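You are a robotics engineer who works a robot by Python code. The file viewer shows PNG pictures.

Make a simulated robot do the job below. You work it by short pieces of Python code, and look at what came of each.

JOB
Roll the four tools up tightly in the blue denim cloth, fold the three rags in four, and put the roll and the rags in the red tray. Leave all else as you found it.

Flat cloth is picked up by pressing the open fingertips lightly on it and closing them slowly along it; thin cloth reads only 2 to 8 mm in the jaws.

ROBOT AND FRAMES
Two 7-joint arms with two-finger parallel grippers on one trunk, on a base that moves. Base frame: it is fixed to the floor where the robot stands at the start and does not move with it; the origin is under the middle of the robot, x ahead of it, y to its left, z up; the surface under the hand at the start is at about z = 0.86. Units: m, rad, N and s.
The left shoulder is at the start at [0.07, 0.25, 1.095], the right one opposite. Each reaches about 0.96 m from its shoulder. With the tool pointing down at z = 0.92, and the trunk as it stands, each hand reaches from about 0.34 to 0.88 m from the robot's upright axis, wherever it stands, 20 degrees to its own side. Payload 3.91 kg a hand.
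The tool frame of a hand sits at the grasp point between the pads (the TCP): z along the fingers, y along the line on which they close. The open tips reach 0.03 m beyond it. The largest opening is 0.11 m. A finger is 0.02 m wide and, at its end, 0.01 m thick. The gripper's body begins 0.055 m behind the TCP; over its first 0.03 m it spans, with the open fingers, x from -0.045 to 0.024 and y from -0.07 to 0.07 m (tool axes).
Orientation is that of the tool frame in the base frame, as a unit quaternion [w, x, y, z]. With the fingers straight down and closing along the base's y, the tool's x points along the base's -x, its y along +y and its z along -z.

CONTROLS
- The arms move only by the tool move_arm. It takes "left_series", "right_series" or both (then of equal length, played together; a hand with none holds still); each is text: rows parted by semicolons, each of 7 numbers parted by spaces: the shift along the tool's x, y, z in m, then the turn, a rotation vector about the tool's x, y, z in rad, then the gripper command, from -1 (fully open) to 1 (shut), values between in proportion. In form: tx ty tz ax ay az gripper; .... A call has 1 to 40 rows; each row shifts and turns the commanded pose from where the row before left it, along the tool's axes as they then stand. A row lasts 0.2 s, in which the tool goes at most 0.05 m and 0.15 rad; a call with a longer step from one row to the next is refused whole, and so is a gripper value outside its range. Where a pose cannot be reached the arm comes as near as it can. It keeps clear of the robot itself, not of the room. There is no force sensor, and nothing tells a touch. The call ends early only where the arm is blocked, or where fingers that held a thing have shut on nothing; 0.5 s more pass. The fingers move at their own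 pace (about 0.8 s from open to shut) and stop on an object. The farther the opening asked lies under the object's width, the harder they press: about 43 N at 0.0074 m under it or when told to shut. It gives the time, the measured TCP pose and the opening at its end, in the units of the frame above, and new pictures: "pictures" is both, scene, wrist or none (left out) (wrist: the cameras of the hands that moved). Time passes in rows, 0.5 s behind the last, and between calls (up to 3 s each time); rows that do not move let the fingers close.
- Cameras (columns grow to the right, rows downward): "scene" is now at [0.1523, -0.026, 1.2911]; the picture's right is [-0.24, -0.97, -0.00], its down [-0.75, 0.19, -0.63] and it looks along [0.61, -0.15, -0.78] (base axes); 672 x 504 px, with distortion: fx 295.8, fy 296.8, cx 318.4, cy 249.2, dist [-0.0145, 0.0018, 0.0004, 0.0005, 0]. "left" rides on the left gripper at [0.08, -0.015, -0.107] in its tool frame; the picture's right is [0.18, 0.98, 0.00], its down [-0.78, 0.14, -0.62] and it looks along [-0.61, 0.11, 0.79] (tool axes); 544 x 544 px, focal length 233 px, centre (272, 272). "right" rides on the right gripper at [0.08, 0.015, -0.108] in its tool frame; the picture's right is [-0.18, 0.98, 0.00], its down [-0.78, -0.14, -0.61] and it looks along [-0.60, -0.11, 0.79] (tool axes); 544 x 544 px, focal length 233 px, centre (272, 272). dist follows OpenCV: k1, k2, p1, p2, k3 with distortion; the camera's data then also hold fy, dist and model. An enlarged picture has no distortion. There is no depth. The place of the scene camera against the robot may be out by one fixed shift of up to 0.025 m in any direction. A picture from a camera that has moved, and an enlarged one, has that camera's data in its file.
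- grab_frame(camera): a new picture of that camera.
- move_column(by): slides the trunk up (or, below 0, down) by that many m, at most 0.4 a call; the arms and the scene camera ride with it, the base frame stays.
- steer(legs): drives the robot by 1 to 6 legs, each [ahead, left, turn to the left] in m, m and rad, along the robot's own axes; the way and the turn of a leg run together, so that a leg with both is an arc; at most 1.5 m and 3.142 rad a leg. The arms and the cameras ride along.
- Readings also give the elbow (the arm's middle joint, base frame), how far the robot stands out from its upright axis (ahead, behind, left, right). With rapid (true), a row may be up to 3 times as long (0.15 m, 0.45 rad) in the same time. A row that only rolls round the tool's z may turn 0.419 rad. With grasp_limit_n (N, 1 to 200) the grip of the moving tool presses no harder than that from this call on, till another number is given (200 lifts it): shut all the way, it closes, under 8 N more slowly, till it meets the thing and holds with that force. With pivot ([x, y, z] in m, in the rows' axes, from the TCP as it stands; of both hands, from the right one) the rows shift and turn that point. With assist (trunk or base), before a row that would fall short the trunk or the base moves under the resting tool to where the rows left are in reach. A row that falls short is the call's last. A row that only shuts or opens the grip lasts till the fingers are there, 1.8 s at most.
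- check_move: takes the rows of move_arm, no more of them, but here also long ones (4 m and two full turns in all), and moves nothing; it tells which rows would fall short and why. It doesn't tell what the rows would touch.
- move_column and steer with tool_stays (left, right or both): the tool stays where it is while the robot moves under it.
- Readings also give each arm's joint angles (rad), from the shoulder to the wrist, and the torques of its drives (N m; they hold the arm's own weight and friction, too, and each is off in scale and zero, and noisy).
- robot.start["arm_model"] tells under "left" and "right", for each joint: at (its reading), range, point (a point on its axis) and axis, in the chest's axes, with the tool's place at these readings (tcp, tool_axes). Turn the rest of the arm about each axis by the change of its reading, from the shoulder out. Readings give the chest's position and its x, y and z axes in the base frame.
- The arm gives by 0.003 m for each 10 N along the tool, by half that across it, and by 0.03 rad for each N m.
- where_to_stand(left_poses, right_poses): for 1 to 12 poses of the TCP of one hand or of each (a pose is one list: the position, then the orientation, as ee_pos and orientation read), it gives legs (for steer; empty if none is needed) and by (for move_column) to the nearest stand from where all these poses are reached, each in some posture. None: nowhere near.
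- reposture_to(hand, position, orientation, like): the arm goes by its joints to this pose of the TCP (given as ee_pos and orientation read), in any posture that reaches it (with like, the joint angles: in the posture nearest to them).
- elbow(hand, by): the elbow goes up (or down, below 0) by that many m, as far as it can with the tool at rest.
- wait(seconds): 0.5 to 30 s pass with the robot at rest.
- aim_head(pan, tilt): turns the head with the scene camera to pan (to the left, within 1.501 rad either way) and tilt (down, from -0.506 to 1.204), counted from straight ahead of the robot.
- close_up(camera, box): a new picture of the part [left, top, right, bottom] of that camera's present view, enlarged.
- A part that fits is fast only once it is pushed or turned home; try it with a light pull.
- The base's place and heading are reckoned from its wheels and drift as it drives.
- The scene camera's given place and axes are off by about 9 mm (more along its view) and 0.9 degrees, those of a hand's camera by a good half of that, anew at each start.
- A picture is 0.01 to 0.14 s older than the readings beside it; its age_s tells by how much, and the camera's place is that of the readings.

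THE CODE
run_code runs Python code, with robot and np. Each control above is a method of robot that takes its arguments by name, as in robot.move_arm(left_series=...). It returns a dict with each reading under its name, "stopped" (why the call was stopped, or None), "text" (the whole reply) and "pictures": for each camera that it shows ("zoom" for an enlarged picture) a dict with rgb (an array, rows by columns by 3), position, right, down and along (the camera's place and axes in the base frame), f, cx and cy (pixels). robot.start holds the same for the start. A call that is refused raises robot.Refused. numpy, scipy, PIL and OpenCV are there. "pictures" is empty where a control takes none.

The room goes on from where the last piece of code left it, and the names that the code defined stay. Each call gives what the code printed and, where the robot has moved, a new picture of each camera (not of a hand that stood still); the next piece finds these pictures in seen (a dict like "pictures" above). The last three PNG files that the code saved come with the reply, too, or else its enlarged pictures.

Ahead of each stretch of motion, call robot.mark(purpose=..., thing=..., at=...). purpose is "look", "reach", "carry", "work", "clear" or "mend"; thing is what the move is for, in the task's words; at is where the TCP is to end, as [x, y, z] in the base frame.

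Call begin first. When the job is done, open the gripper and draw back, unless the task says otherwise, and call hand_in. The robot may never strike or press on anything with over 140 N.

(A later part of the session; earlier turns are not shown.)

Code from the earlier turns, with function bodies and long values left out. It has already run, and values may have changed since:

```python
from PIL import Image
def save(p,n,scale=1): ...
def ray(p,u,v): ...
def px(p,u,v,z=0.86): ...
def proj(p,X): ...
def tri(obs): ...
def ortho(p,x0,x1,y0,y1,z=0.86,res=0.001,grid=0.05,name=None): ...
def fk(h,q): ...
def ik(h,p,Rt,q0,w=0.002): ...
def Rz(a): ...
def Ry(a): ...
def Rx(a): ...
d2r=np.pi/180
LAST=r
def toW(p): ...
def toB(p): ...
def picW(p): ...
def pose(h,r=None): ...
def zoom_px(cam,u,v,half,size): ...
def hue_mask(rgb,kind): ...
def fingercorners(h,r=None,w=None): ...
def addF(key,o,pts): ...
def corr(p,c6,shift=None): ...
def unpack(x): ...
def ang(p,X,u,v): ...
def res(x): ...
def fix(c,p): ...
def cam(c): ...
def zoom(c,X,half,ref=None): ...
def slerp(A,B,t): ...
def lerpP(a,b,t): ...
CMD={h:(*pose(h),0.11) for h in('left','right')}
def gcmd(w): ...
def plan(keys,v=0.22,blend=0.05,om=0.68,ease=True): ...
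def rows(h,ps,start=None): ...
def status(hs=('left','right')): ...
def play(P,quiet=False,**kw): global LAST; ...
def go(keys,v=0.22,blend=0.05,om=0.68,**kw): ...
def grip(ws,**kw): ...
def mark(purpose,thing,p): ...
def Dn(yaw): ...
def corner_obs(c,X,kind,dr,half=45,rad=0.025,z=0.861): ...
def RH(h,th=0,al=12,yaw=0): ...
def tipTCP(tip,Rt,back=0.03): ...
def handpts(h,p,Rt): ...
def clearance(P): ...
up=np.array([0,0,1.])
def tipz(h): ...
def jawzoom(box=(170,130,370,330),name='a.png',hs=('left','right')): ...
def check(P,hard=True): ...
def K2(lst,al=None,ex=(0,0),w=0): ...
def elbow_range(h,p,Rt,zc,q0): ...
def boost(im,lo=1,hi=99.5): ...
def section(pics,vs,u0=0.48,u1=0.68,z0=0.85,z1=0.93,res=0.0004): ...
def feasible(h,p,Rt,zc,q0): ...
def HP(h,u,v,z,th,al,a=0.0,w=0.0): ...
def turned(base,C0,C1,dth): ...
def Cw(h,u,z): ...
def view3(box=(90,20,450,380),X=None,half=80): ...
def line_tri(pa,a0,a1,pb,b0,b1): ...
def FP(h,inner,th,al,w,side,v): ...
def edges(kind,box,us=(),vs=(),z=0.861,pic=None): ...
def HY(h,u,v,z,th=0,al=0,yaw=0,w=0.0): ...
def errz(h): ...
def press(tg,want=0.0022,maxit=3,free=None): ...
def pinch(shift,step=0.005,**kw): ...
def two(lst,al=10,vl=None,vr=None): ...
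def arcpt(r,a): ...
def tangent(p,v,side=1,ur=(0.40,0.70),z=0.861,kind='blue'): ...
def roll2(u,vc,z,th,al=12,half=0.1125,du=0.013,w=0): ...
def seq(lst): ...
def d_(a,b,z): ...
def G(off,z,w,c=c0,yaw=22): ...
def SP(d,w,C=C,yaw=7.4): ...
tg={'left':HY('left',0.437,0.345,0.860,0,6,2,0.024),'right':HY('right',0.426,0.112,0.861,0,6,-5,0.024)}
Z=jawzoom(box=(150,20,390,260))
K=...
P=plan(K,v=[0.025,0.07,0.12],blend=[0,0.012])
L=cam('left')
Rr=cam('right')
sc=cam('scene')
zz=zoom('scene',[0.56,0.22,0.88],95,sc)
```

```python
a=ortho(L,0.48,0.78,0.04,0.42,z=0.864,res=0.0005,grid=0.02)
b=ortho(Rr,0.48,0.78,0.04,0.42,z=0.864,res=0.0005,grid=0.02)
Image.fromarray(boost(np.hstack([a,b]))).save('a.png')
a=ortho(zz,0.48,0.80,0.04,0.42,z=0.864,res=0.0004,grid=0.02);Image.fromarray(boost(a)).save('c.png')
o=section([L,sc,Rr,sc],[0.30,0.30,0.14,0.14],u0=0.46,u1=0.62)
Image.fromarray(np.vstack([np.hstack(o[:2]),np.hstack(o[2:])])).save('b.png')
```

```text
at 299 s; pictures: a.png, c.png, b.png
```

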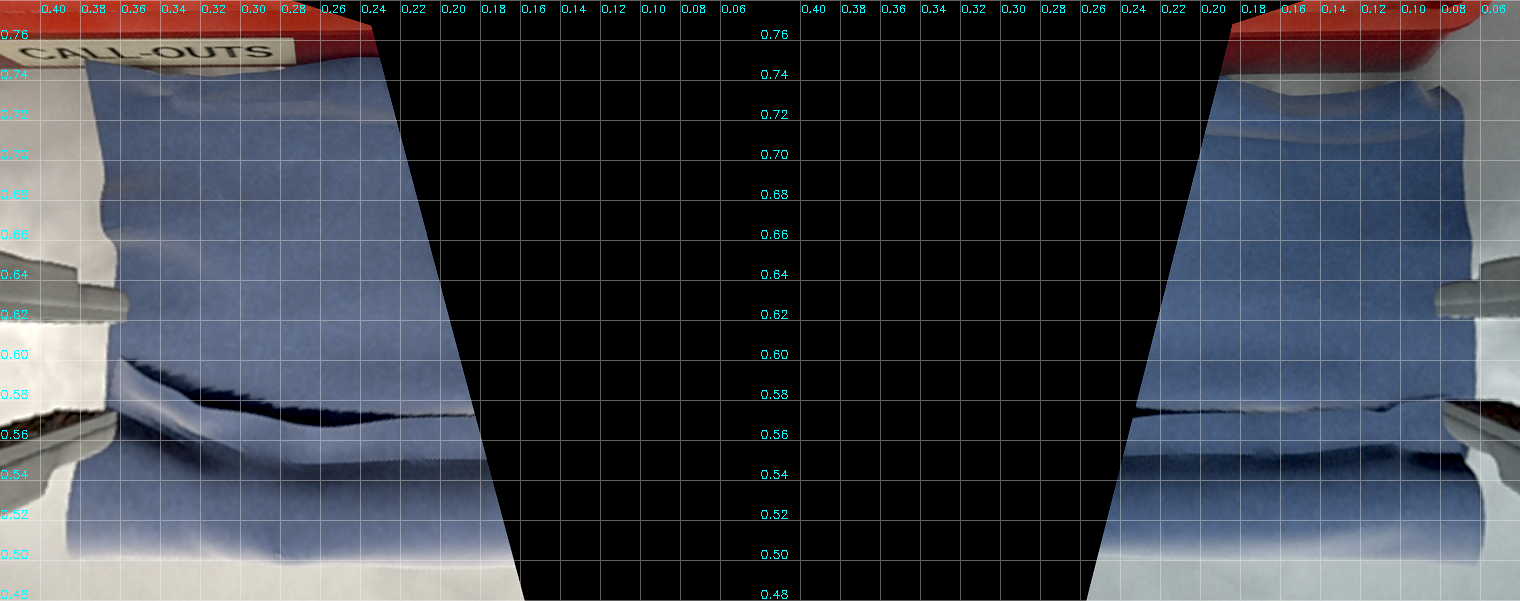

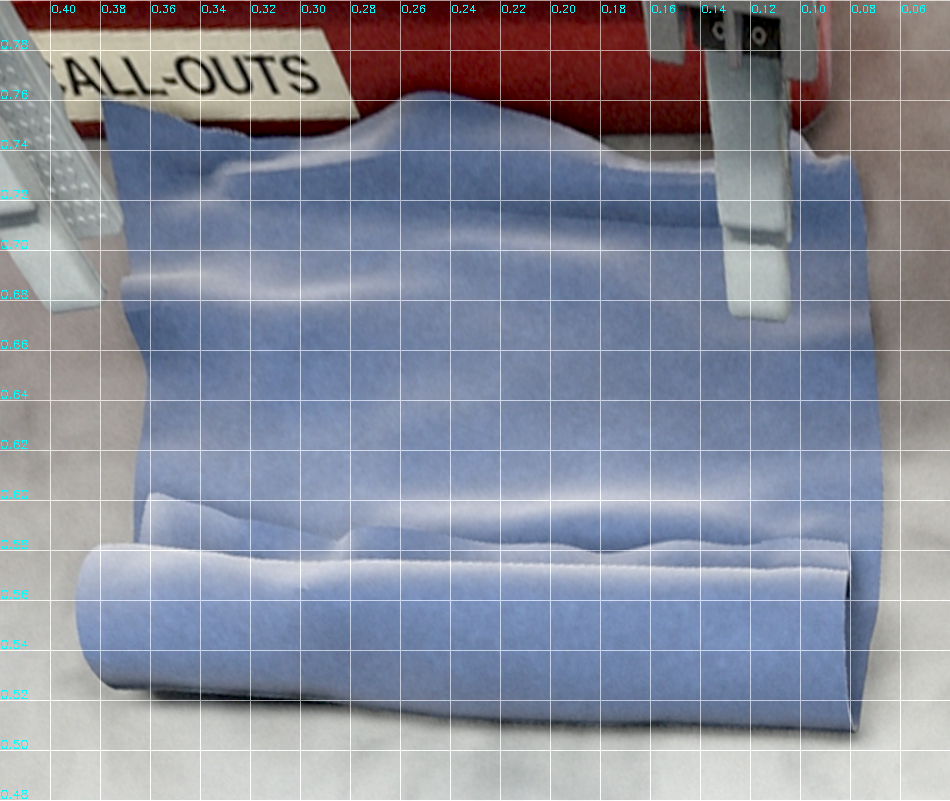

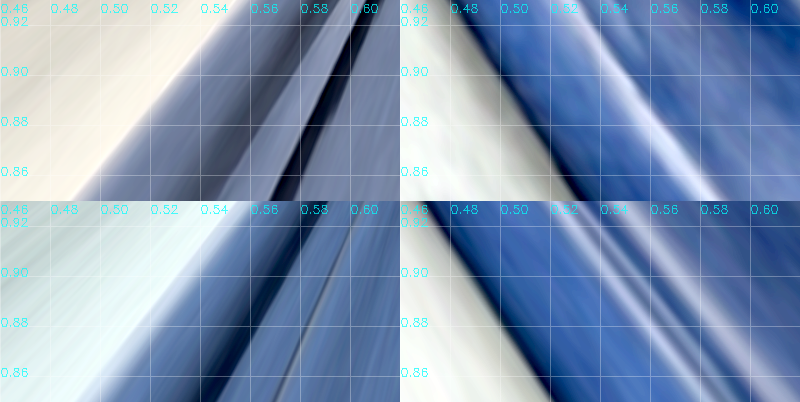

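```python
tg={'left':HY('left',0.712,0.342,0.8595,0,5,0,0.024),'right':HY('right',0.713,0.103,0.8605,0,5,0,0.024)}
K={h:[(tg[h][0]+[-0.01,0,0.05],tg[h][1],tg[h][2]),(tg[h][0]+0.02*up,tg[h][1],tg[h][2])] for h in tg}
P=plan(K,v=[0.16,0.1],blend=0.02);check(P);print(clearance(P))
mark('reach','blue denim cloth',tg['right'][0])
play(P,quiet=True)
press(tg)
pinch({'left':[-1,0,0],'right':[-1,0,0]})
Z=jawzoom()
```

```text
0.057
held back mm {'left': np.float64(1.7), 'right': np.float64(2.0)} {'left': array([0.7113, 0.3409, 0.8667]), 'right': array([0.7119, 0.102 , 0.8607])}
rows 6 t 303.4
left p [0.6995 0.3434 0.8961] err mm [-0.5 -1.2  2.2] rot [-0.004 -0.004  0.   ] w 0.007 q [ 1.66  0.74 -2.03  1.29 -1.3   1.16 -1.1 ] tq [21.9 -0.2  7.3 -3.2 -0.2 -0.2  0.2]
right p [0.6998 0.0997 0.8907] err mm [-1.2 -0.6  1.8] rot [-0.001 -0.005 -0.001] w 0.0017 q [ 1.46 -0.06 -1.71  0.89 -1.53  1.32 -0.63] tq [26.1 -0.4  4.3  0.7  0.5  0.4 -0. ]
at 303 s; pictures: scene, right, left, a.png
```

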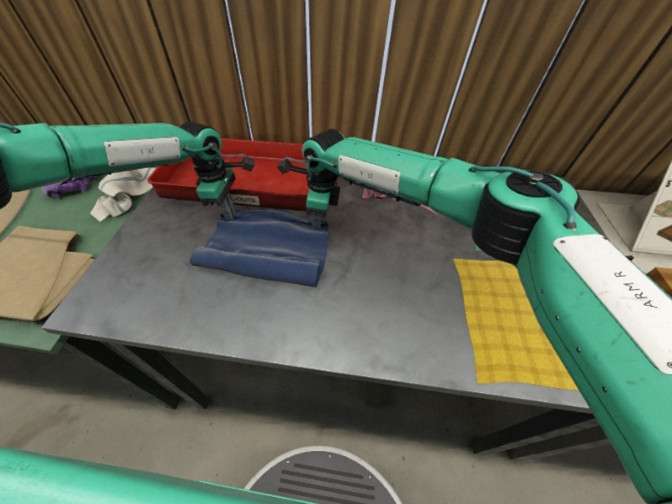

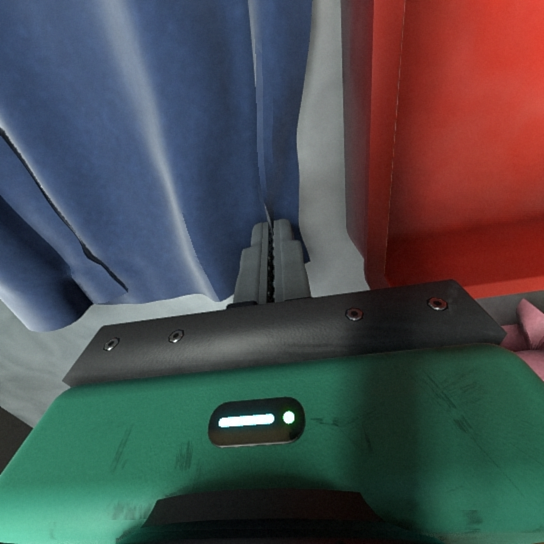

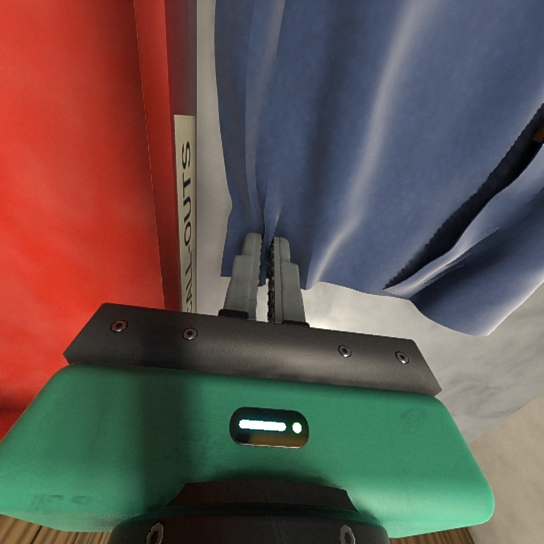

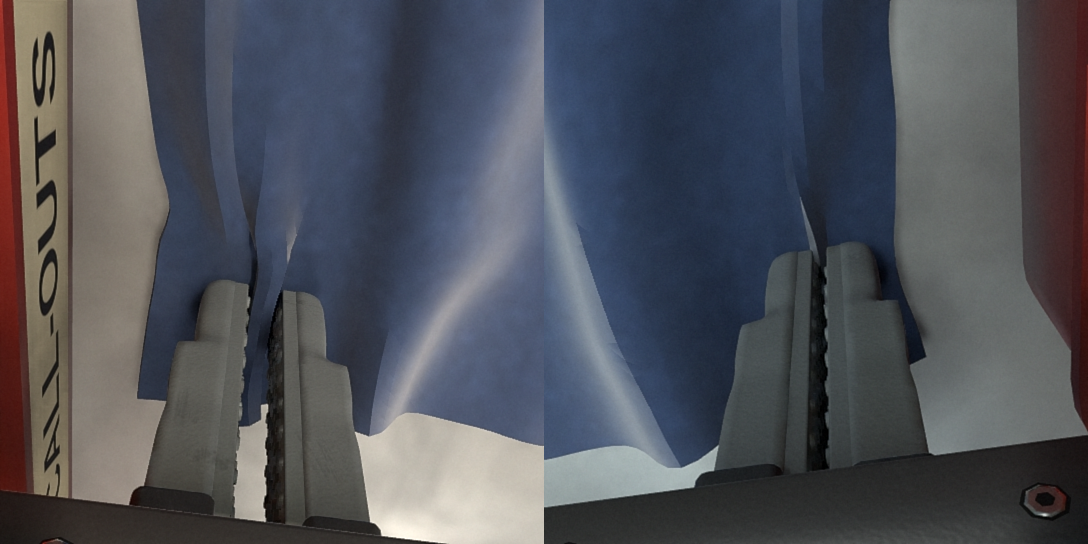

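```python
def inv(Lf,ang):
    a=ang*d2r
    if ang<=90: piv=np.array([0.560,0.862]);r=Lf-0.003
    elif ang<=150: piv=np.array([0.556,0.893]);r=Lf-0.035
    elif ang<=185: piv=np.array([0.535,0.907]);r=Lf-0.061
    else: piv=np.array([0.513,0.898]);r=Lf-0.086
    return piv+r*np.array([np.cos(a),np.sin(a)])
def wrap(lst,LL=0.152,LR=0.148):
    K={'left':[],'right':[]}
    for ang,th in lst:
        a=inv(LL,ang);b=inv(LR,ang)
        K['left'].append(HY('left',a[0],0.340,a[1],th,5));K['right'].append(HY('right',b[0]+0.001,0.099,b[1],th,5))
    return K
K=wrap([(10,-3),(35,-12),(62,-10),(90,0),(125,12),(150,22)])
P=plan(K,v=0.13,blend=0.03);check(P);print(clearance(P))
mark('work','blue denim cloth',K['right'][-1][0])
play(P)
L=cam('left');Rr=cam('right')
sc=cam('scene');zz=zoom('scene',[0.52,0.22,0.90],105,sc);save(zz,'b.png',1.5)
```

```text
0.057
rows 16 t 307.1
left p [0.443  0.3418 0.9841] err mm [-0.5 -0.8  0.4] rot [-0.003 -0.001  0.004] w 0.007 q [ 1.94  1.43 -2.08  2.4  -1.93  1.15 -0.54] tq [ 9.6 -4.5  7.6 -2.2 -0.6 -0.2  0.1]
right p [0.4455 0.0955 0.9756] err mm [-2.5 -0.9 -0.1] rot [ 0.002  0.003 -0.   ] w 0.0017 q [ 1.71  0.1  -1.8   2.02 -1.94  1.37  0.41] tq [21.9  2.5  6.9  0.7 -0.1  0.5  0. ]
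at 308 s; pictures: scene, right, left, b.png
```

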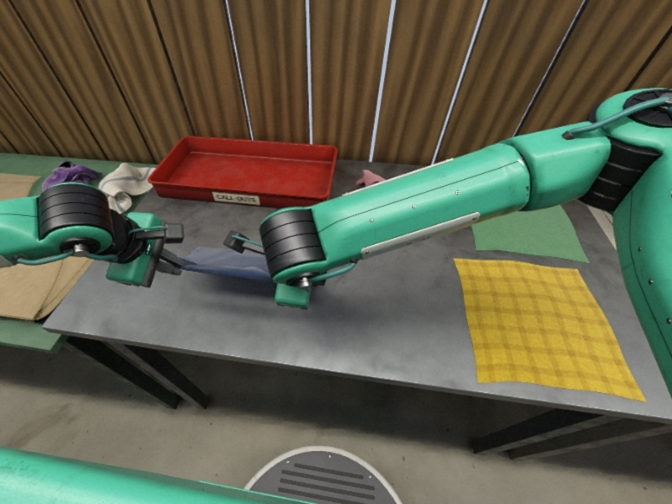

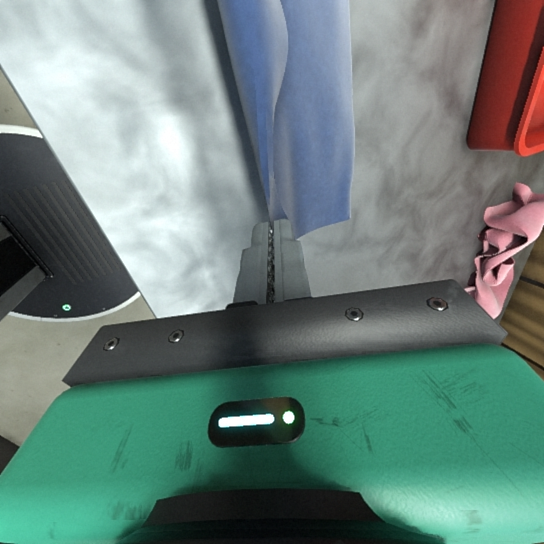

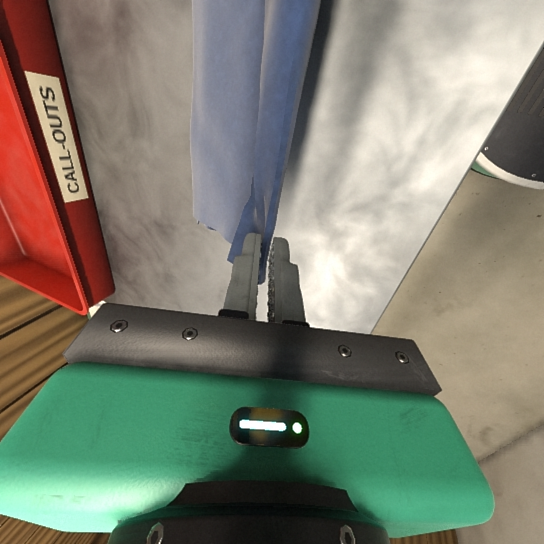

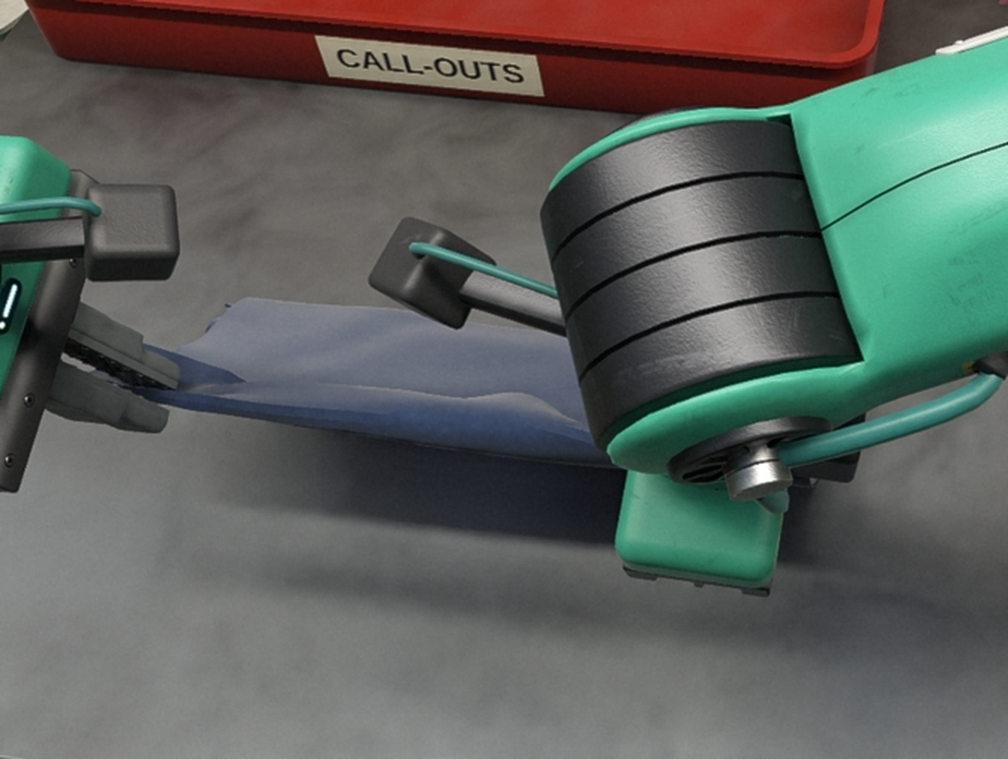

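```python
o=section([L,zz,Rr,zz],[0.29,0.29,0.17,0.20],u0=0.44,u1=0.60)
Image.fromarray(np.vstack([np.hstack(o[:2]),np.hstack(o[2:])])).resize((1200,600)).save('a.png')
Image.fromarray(boost(zz['rgb'])).resize((1008,756)).save('b.png')
```

```text
at 308 s; pictures: a.png, b.png
```

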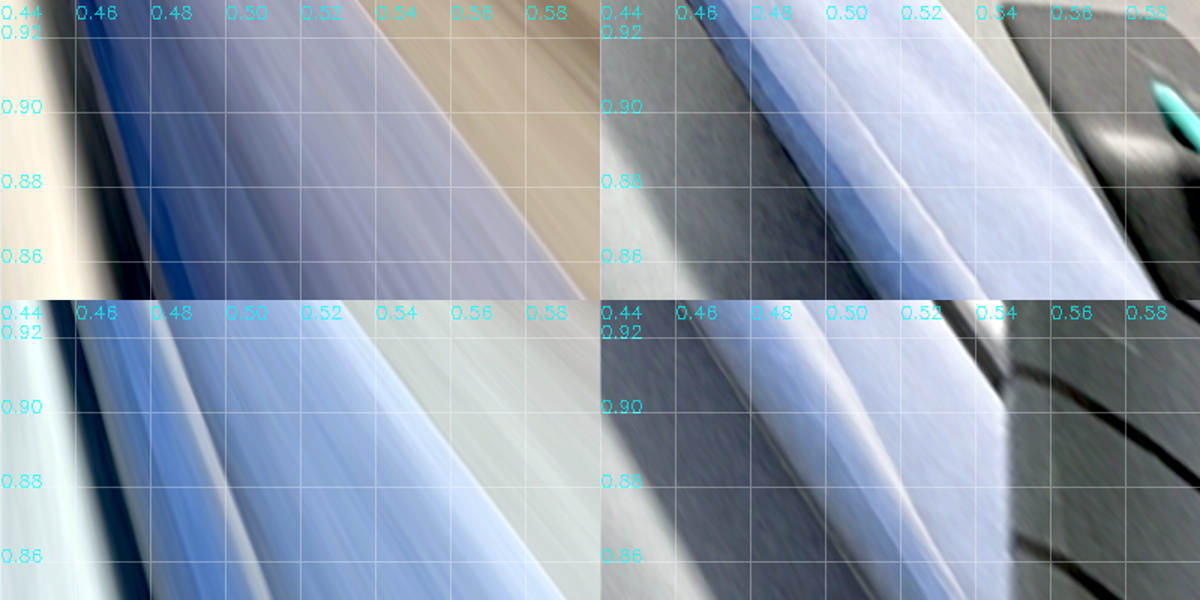

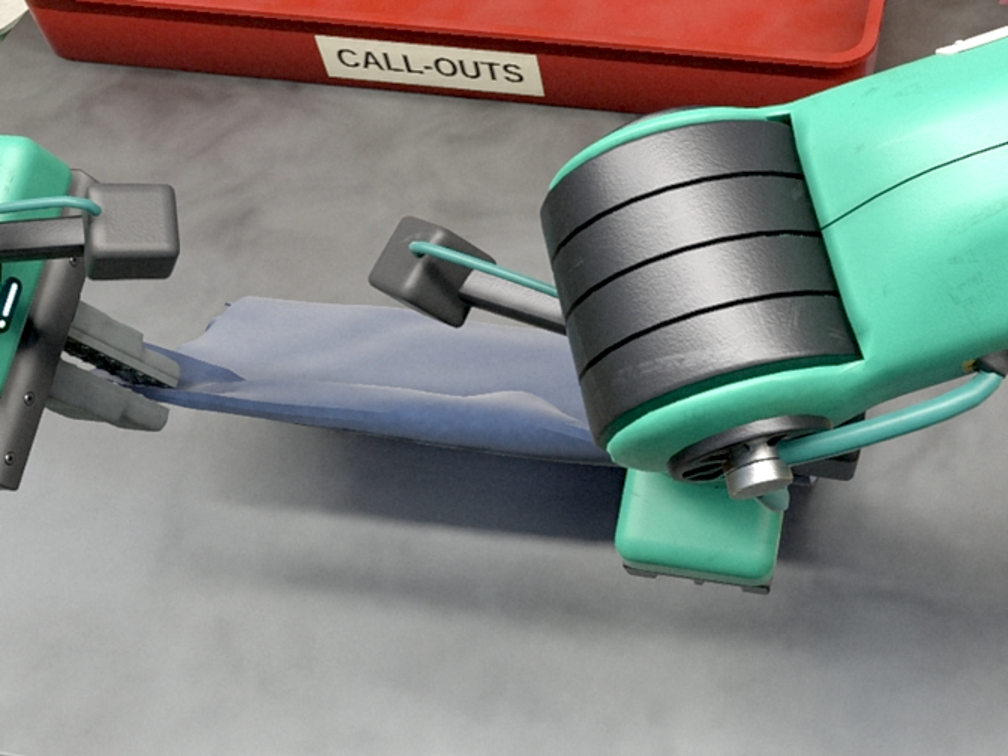

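```python
K=wrap([(180,22),(208,20)],0.155,0.151)
P=plan(K,v=0.08,blend=0.02);check(P)
mark('work','blue denim cloth',K['right'][-1][0])
play(P,quiet=True)
uL=tipz('left')[0];uR=tipz('right')[0];print(tipz('left'),tipz('right'))
CMD['left']=(CMD['left'][0],CMD['left'][1],0.005)
K={'left':[HY('left',uL-0.002,0.34,0.874,18,5,0,0.016),HY('left',uL-0.025,0.34,0.885,12,5,0,0.022),HY('left',uL-0.035,0.338,0.93,5,5,0,0.035)],
   'right':[HY('right',uR-0.001,0.099,0.875,18,5,0,0.014),HY('right',uR-0.025,0.099,0.886,12,5,0,0.022),HY('right',uR-0.035,0.10,0.93,5,5,0,0.035)]}
P=plan(K,v=[0.025,0.07,0.12],blend=[0,0.012]);check(P);print(clearance(P))
mark('clear','blue denim cloth',K['right'][-1][0])
play(P)
L=cam('left');Rr=cam('right')
save(L,'l.png',1.4);save(Rr,'r.png',1.4)
sc=cam('scene');zz=zoom('scene',[0.52,0.22,0.88],100,sc);save(zz,'b.png',1.5)
```

```text
[0.4514 0.339  0.8709] [0.4542 0.0986 0.8656]
0.056
rows 7 t 311.4
left p [0.4126 0.3396 0.9655] err mm [-1.2 -1.1  1.2] rot [-0.003 -0.001 -0.002] w 0.0352 q [ 1.91  1.37 -2.07  2.34 -1.66  1.28 -0.61] tq [10.4 -3.6  7.4 -1.6 -0.3 -0.4  0.2]
right p [0.4142 0.0967 0.958 ] err mm [-2.4 -0.7 -0.3] rot [-0.001 -0.    -0.002] w 0.035 q [ 1.63  0.13 -1.75  1.97 -1.7   1.32  0.29] tq [21.9  1.1  7.5  0.9  0.3  0.3 -0. ]
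at 311 s; pictures: scene, right, left, l.png, r.png, b.png
```

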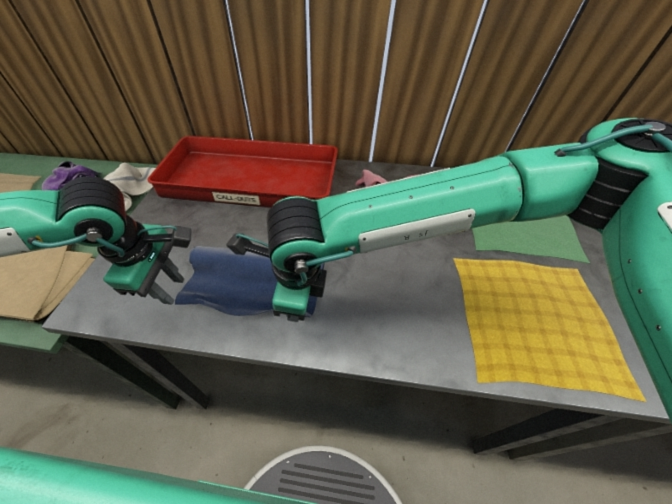

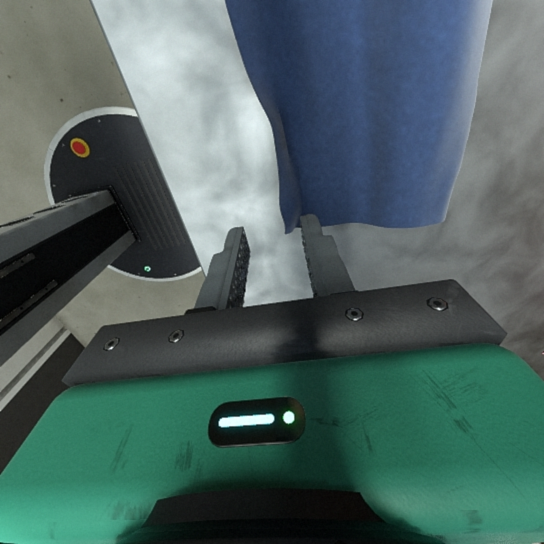

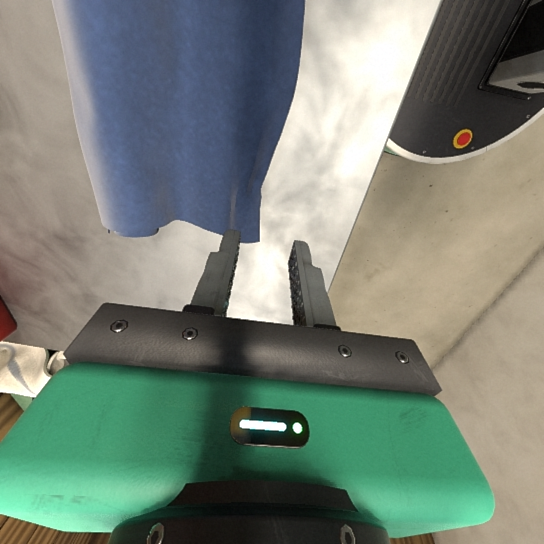

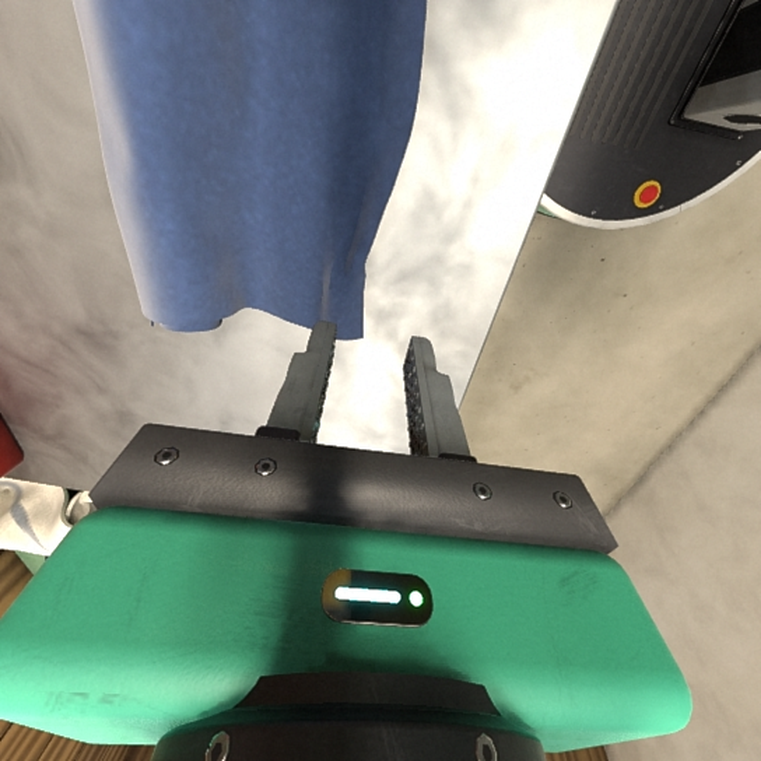

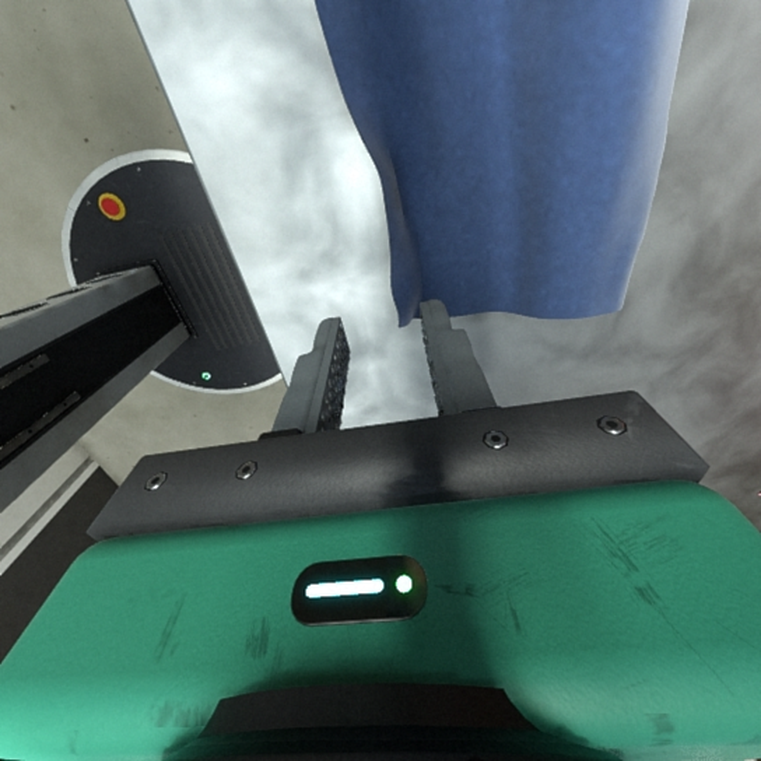

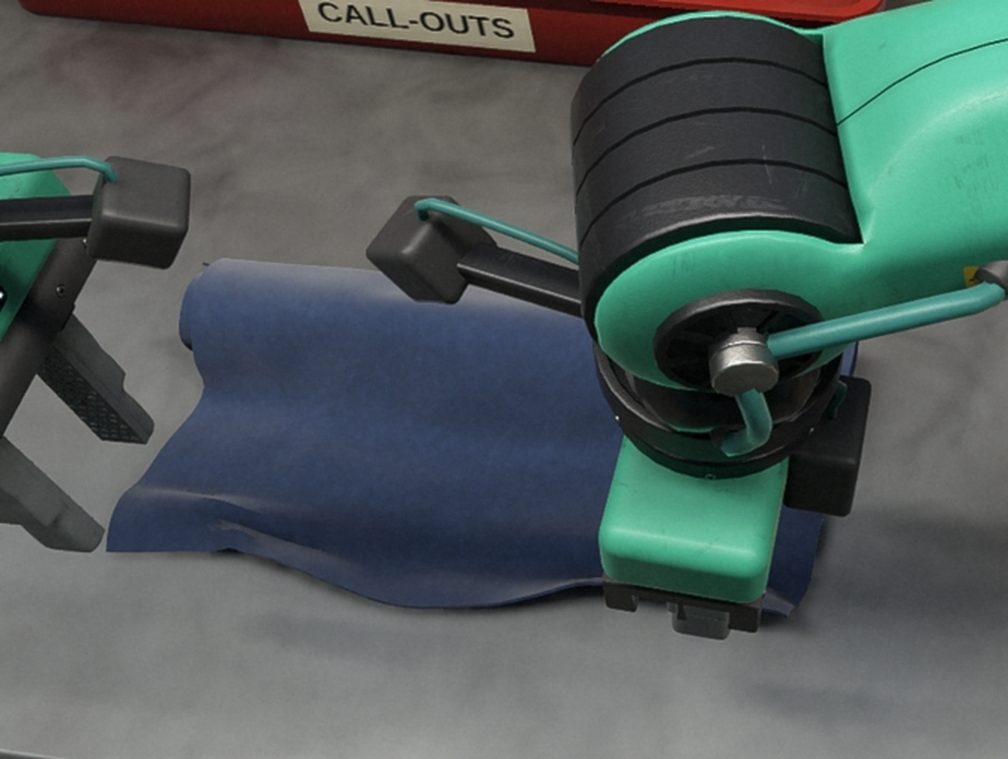

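```python
def roll3(u,z,th,wl=0.031,wr=0,vl=0.312,vr=0.178,all_=26,alr=16,du=0.002):
    return {'left':HY('left',u+du,vl,z+0.002,th,all_,0,wl),'right':HY('right',u+0.0015,vr,z,th,alr,0,wr)}
lst=[roll3(0.48,0.955,3,0.07,0.07,0.33,0.135,18,10),roll3(0.532,0.93,3,0.088,0.088)]
P=plan(seq(lst),v=0.15,blend=0.03);check(P);print(clearance(P))
mark('reach','blue denim cloth roll',lst[-1]['right'][0])
play(P)
L=cam('left');Rr=cam('right')
sc=cam('scene');zz=zoom('scene',[0.52,0.22,0.88],100,sc);save(zz,'b.png',1.5)
o=section([L,zz,Rr,zz],[0.31,0.31,0.18,0.18],u0=0.46,u1=0.62)
Image.fromarray(np.vstack([np.hstack(o[:2]),np.hstack(o[2:])])).resize((1200,600)).save('a.png')
```

```text
0.04
rows 6 t 313.0
left p [0.532  0.3242 0.9646] err mm [-0.6 -0.9  1.2] rot [0.004 0.    0.003] w 0.0882 q [ 1.78  1.21 -1.98  1.92 -1.22  1.03 -1.02] tq [15.4 -1.7  8.9 -1.6 -0.1 -0.6  0.2]
right p [0.5297 0.169  0.9571] err mm [-2.3 -0.7 -0.2] rot [-0.001  0.003 -0.003] w 0.088 q [ 1.54  0.06 -1.67  1.56 -1.64  1.18 -0.06] tq [25.6  0.8  8.   1.6  0.2 -0.  -0. ]
at 313 s; pictures: scene, right, left, b.png, a.png
```

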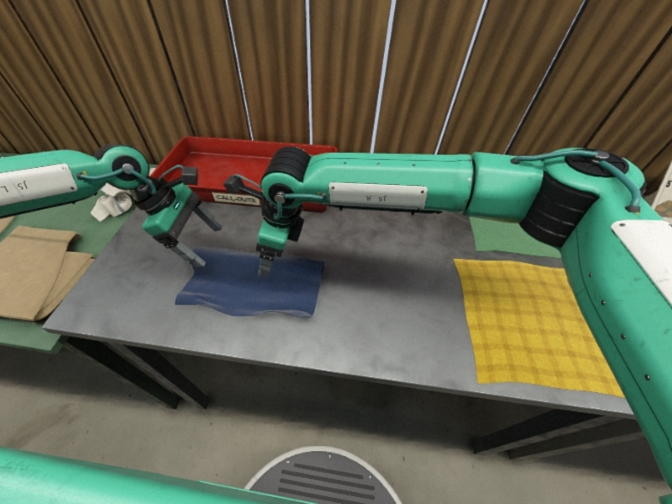

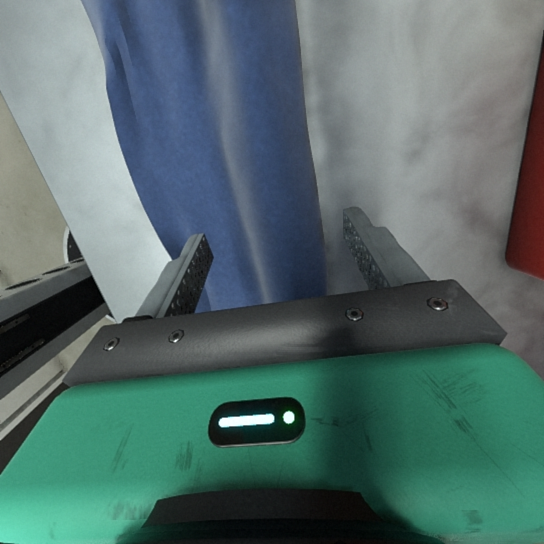

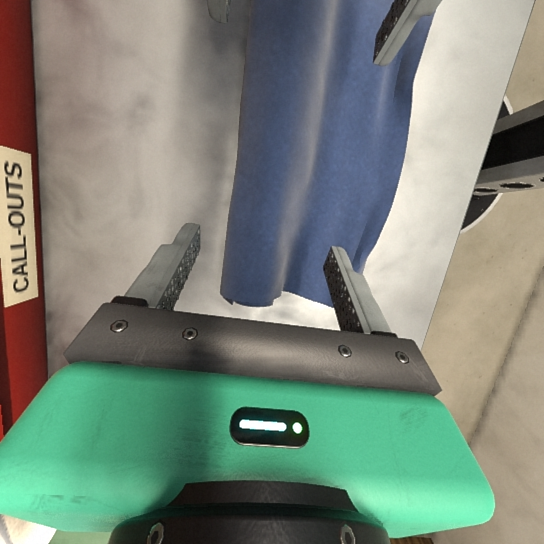

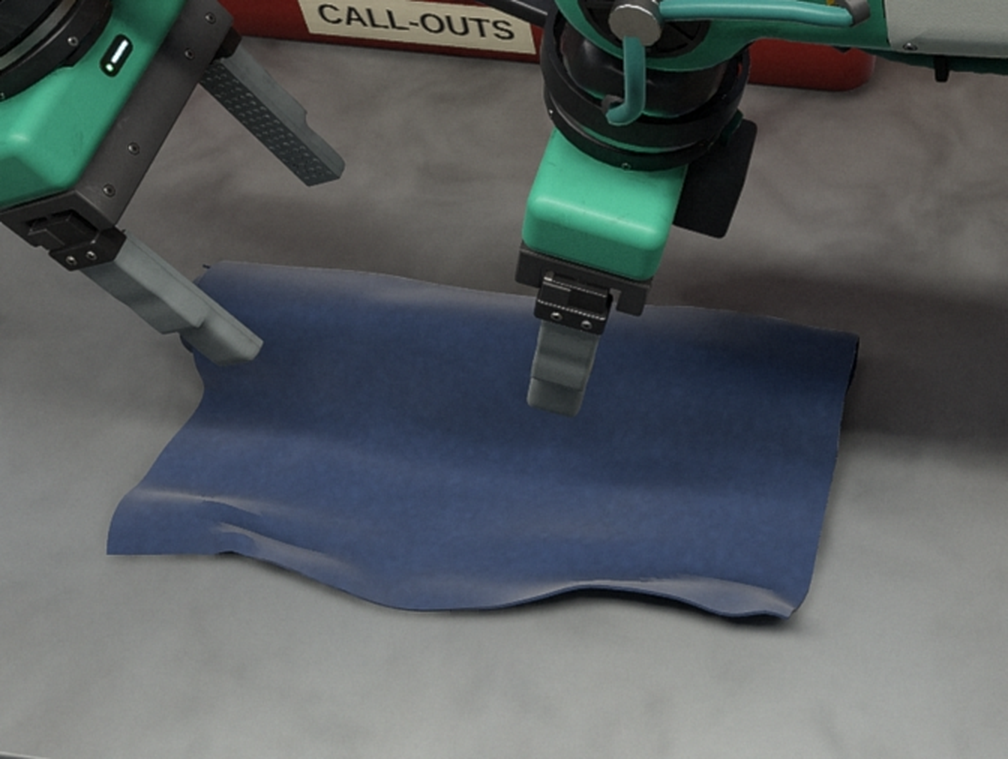

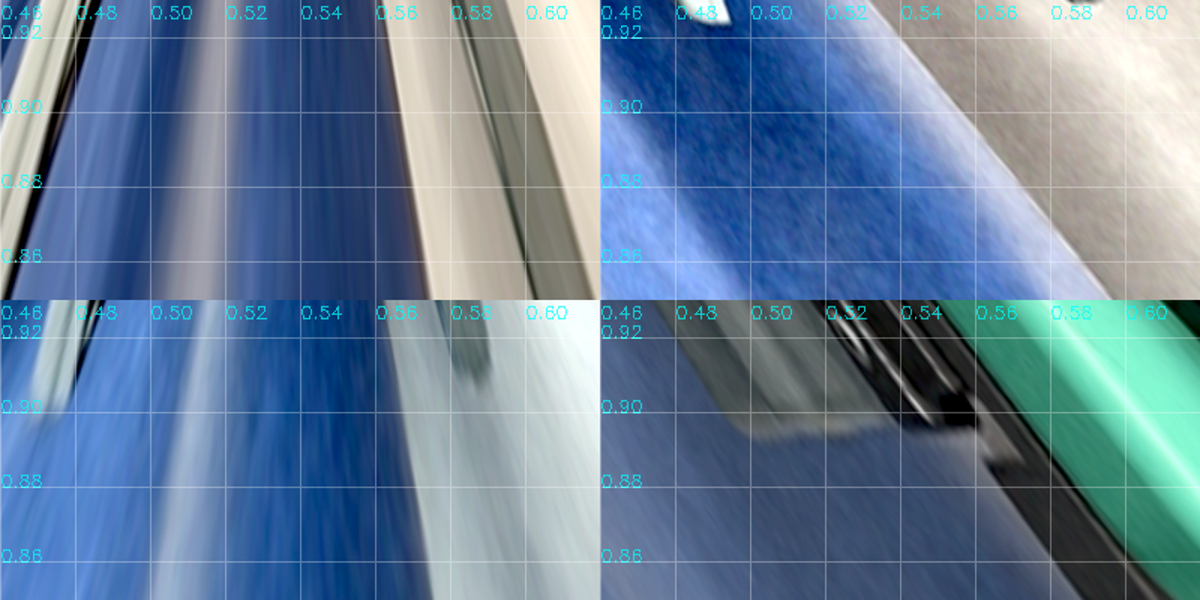

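```python
lst=[roll3(0.537,0.90,0,0.084,0.084),roll3(0.537,0.8665,0,0.084,0.084),roll3(0.536,0.8665,0,0.045,0.05)]
P=plan(seq(lst),v=[0.1,0.07,0.04],blend=0);check(P);print(clearance(P))
mark('reach','blue denim cloth roll',lst[-1]['right'][0])
play(P,quiet=True)
grip({'left':0.030,'right':0.0})
L=cam('left');Rr=cam('right')
save(L,'l.png',1.4);save(Rr,'r.png',1.4)
sc=cam('scene');zz=zoom('scene',[0.52,0.22,0.88],100,sc);save(zz,'b.png',1.5)
```

```text
0.04
rows 1 t 321.9
left p [0.5381 0.3239 0.9007] err mm [ 0.1 -1.2  0.7] rot [-0.003 -0.001  0.004] w 0.0359 q [ 1.68  1.14 -2.03  1.83 -1.2   0.95 -1.08] tq [15.3 -0.8  8.6 -0.9  0.  -0.4  0.2]
right p [0.536  0.1689 0.8946] err mm [-1.5 -0.8  0.8] rot [-0.001 -0.004  0.002] w 0.0445 q [ 1.45  0.05 -1.72  1.48 -1.65  1.12 -0.13] tq [24.2  0.2  6.6  1.8  0.2  0.1 -0. ]
at 323 s; pictures: scene, right, left, l.png, r.png, b.png
```

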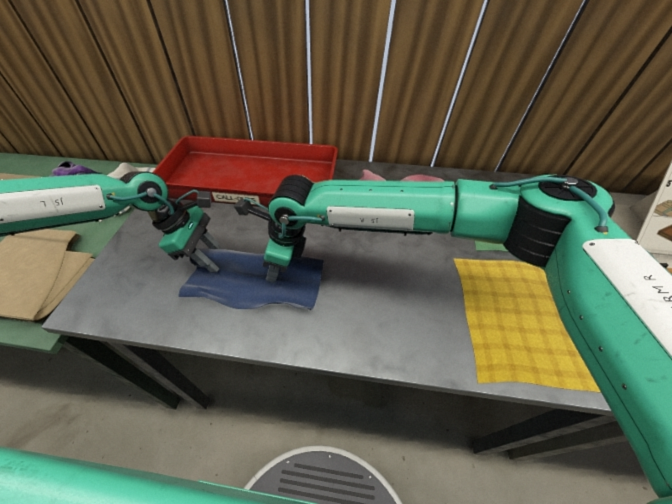

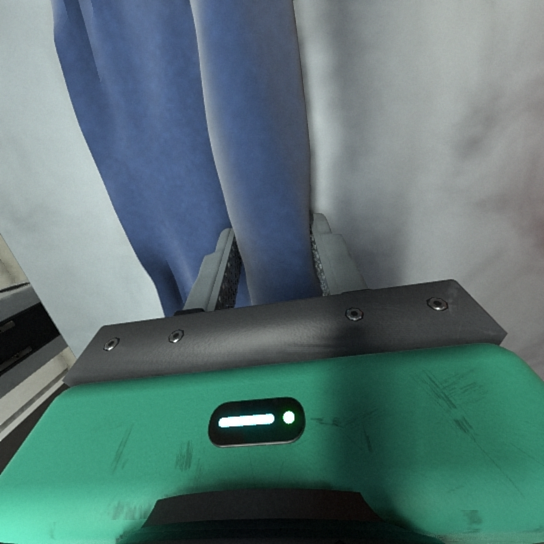

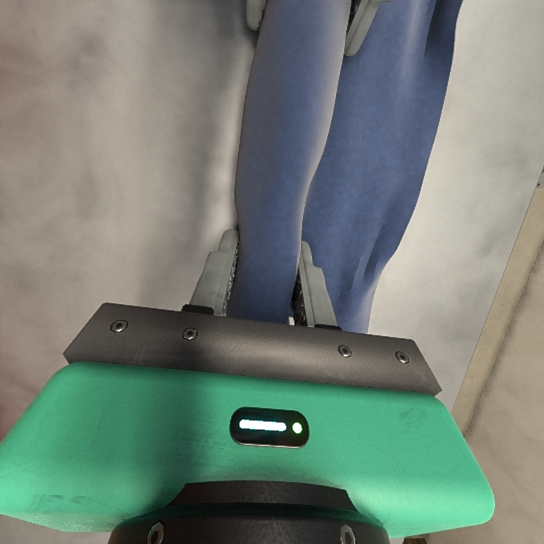

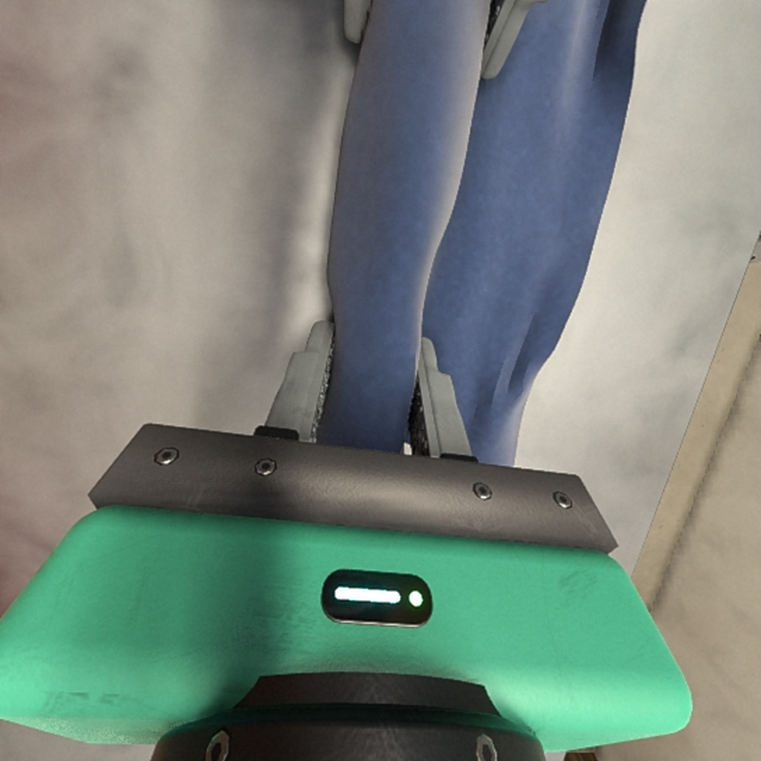

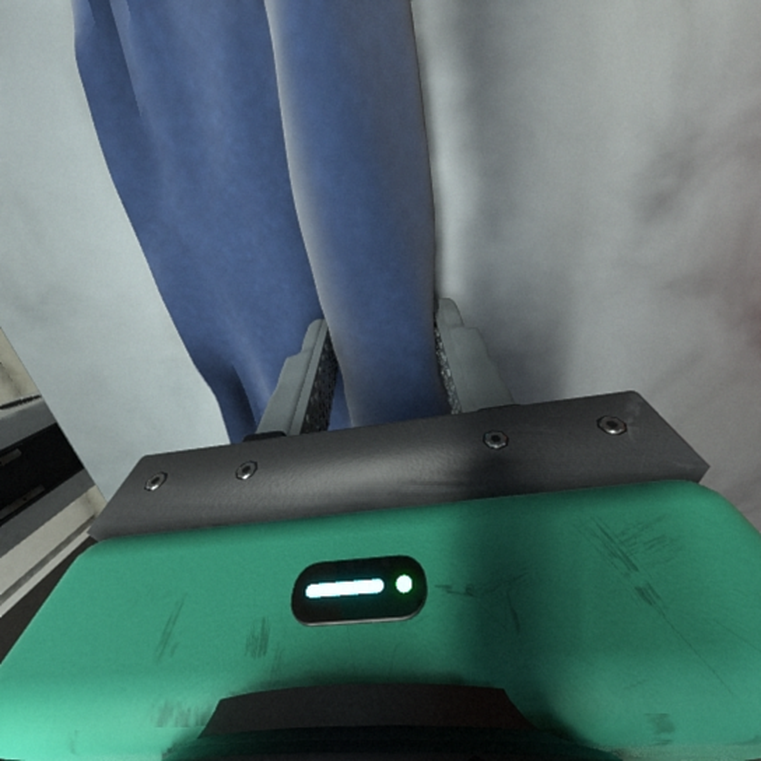

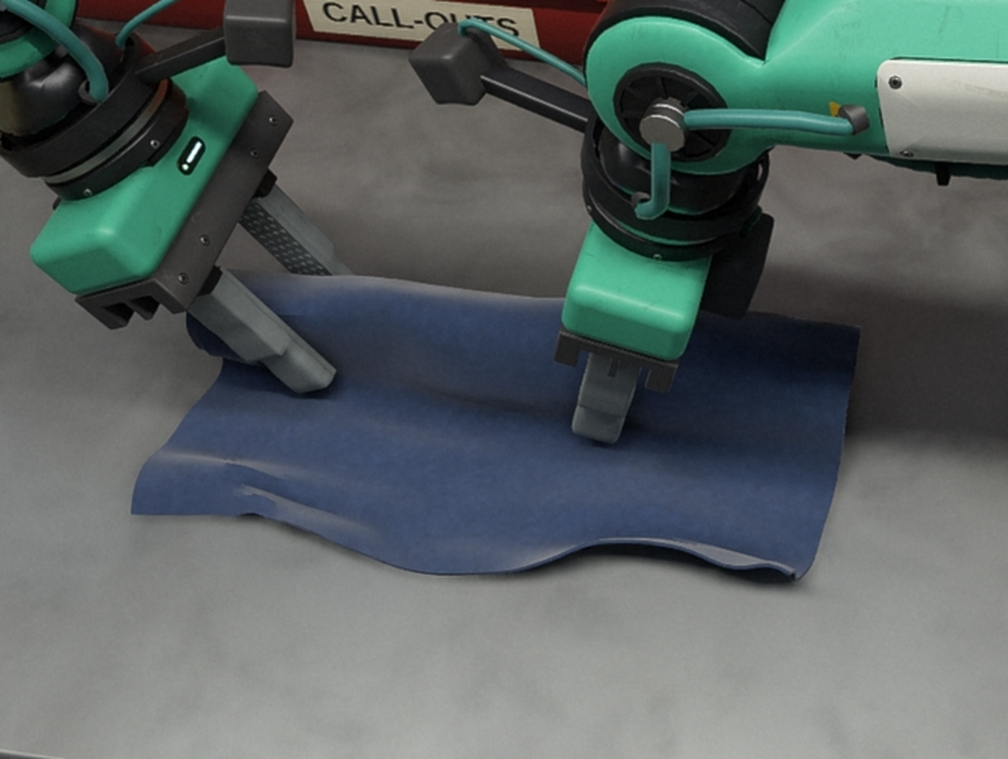

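```python
A=[roll3(0.545,0.895,5,0.030),roll3(0.62,0.945,25,0.030),roll3(0.668,0.958,32,0.030)]
B=[roll3(0.62,0.938,32,0.030),roll3(0.572,0.912,32,0.030),roll3(0.545,0.888,25,0.030)]
P=plan(seq(A+B),v=0.11,blend=0.02);check(P);print(clearance(P))
mark('work','blue denim cloth roll',B[-1]['right'][0])
r=play(plan(seq(A),v=0.12,blend=0.025),pictures='scene');apex=fix('scene',r['pictures']['scene'])
save(apex,'a.png',2)
assert LAST['right_width']>0.025
play(plan(seq(B),v=0.13,blend=0.02))
L=cam('left');Rr=cam('right')
save(L,'l.png',1.4)
sc=cam('scene');zz=zoom('scene',[0.54,0.22,0.88],100,sc);save(zz,'b.png',1.5)
```

```text
0.04
STOPPED stopped in row 4 (right hand): the held thing left the tool; the commanded pose is now the measured one
left p [0.58   0.3241 0.9547] err mm [-75.7  -1.1 -32.7] rot [ 0.004  0.278 -0.002] w 0.0352 q [ 1.74  1.18 -1.98  1.88 -1.35  0.82 -1.07] tq [17.6 -2.  11.2 -1.5 -0.  -1.2  0.2]
right p [0.578  0.1691 0.9473] err mm [-76.3  -0.6 -33.7] rot [ 0.002  0.282 -0.002] w 0.0 q [ 1.56  0.05 -1.75  1.53 -1.85  1.09 -0.04] tq [26.4  0.5  7.9  0.9  0.  -0.  -0. ]
Traceback (most recent call last):
  File "code126", line 6, in <module>
    r=play(plan(seq(A),v=0.12,blend=0.025),pictures='scene');apex=fix('scene',r['pictures']['scene'])
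  File "code11", line 51, in play
    raise RuntimeError('stopped: '+r['text'][:400])
RuntimeError: stopped: time_s: 328.0
left_ee_pos: [0.5461, -0.0199, 0.9547]
left_orientation: [0.041, 0.71, -0.654, 0.256]
left_width: 0.0352
left_joint angles: [1.737, 1.18, -1.981, 1.88, -1.347, 0.824, -1.07]
left_joint torques: [17.6, -2.02, 11.23, -1.48, -0.01, -1.21, 0.23]
left_elbow: [0.167, 0.2178, 1.2199]
right_ee_pos: [0.5672, -0.1734, 0.9473]
right_orientation: [-0.016, 0.626, 0.755, 0.194]
right_width: 0.0
ri
at 328 s; pictures: scene, right, left
```

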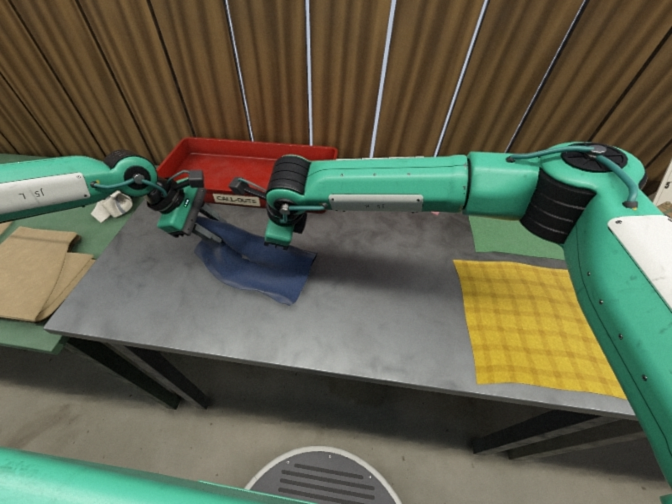

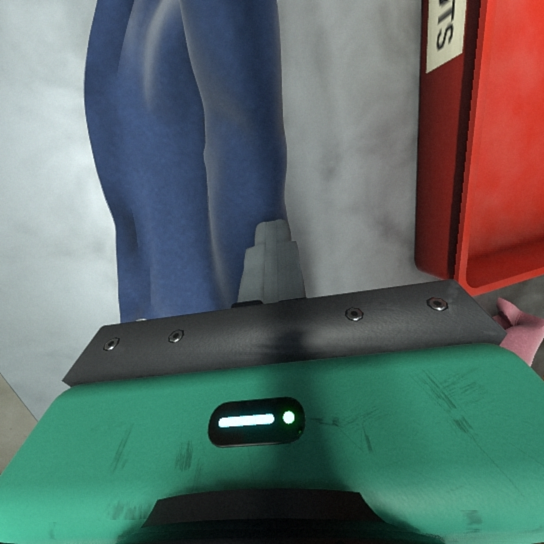

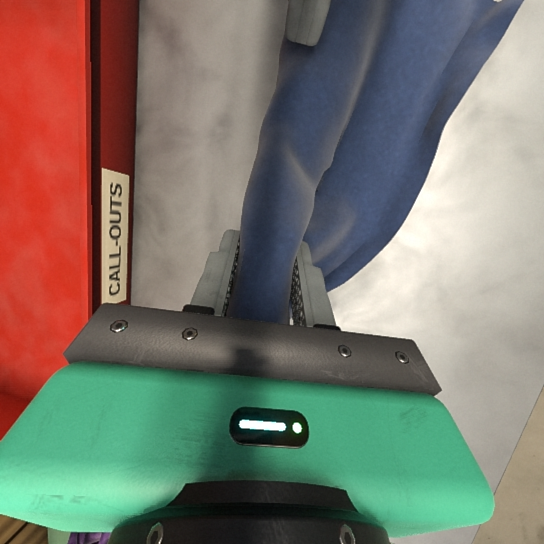

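```python
CMD['left']=(*pose('left'),0.030);CMD['right']=(*pose('right'),0)
sc=cam('scene');zz=zoom('scene',[0.56,0.22,0.88],100,sc);save(zz,'c.png',1.5)
K={'left':[HY('left',0.578,0.312,0.873,3,26,0,0.030)],'right':[HY('right',0.575,0.14,0.935,5,12,0,0.05)]}
P=plan(K,v=0.07);check(P);print(clearance(P))
mark('mend','blue denim cloth roll',K['left'][-1][0])
play(P)
L=cam('left');Rr=cam('right')
save(Rr,'r.png',1.4)
sc=cam('scene');zz=zoom('scene',[0.56,0.22,0.88],100,sc);save(zz,'b.png',1.5)
```

```text
0.042
rows 5 t 329.8
left p [0.5762 0.3252 0.9052] err mm [-0.4 -0.   0.8] rot [-0.005  0.003 -0.002] w 0.0382 q [ 1.64  1.09 -1.98  1.73 -1.18  0.94 -1.14] tq [17.5 -1.7  9.6 -1.6  0.3 -0.6  0.2]
right p [0.5716 0.1332 0.9631] err mm [-0.8 -0.6  0.4] rot [-0.003 -0.003  0.004] w 0.05 q [ 1.57  0.1  -1.7   1.51 -1.62  1.23 -0.16] tq [26.   0.4  7.8  0.2  0.2  0.1  0. ]
at 330 s; pictures: scene, right, left, c.png, r.png, b.png
```

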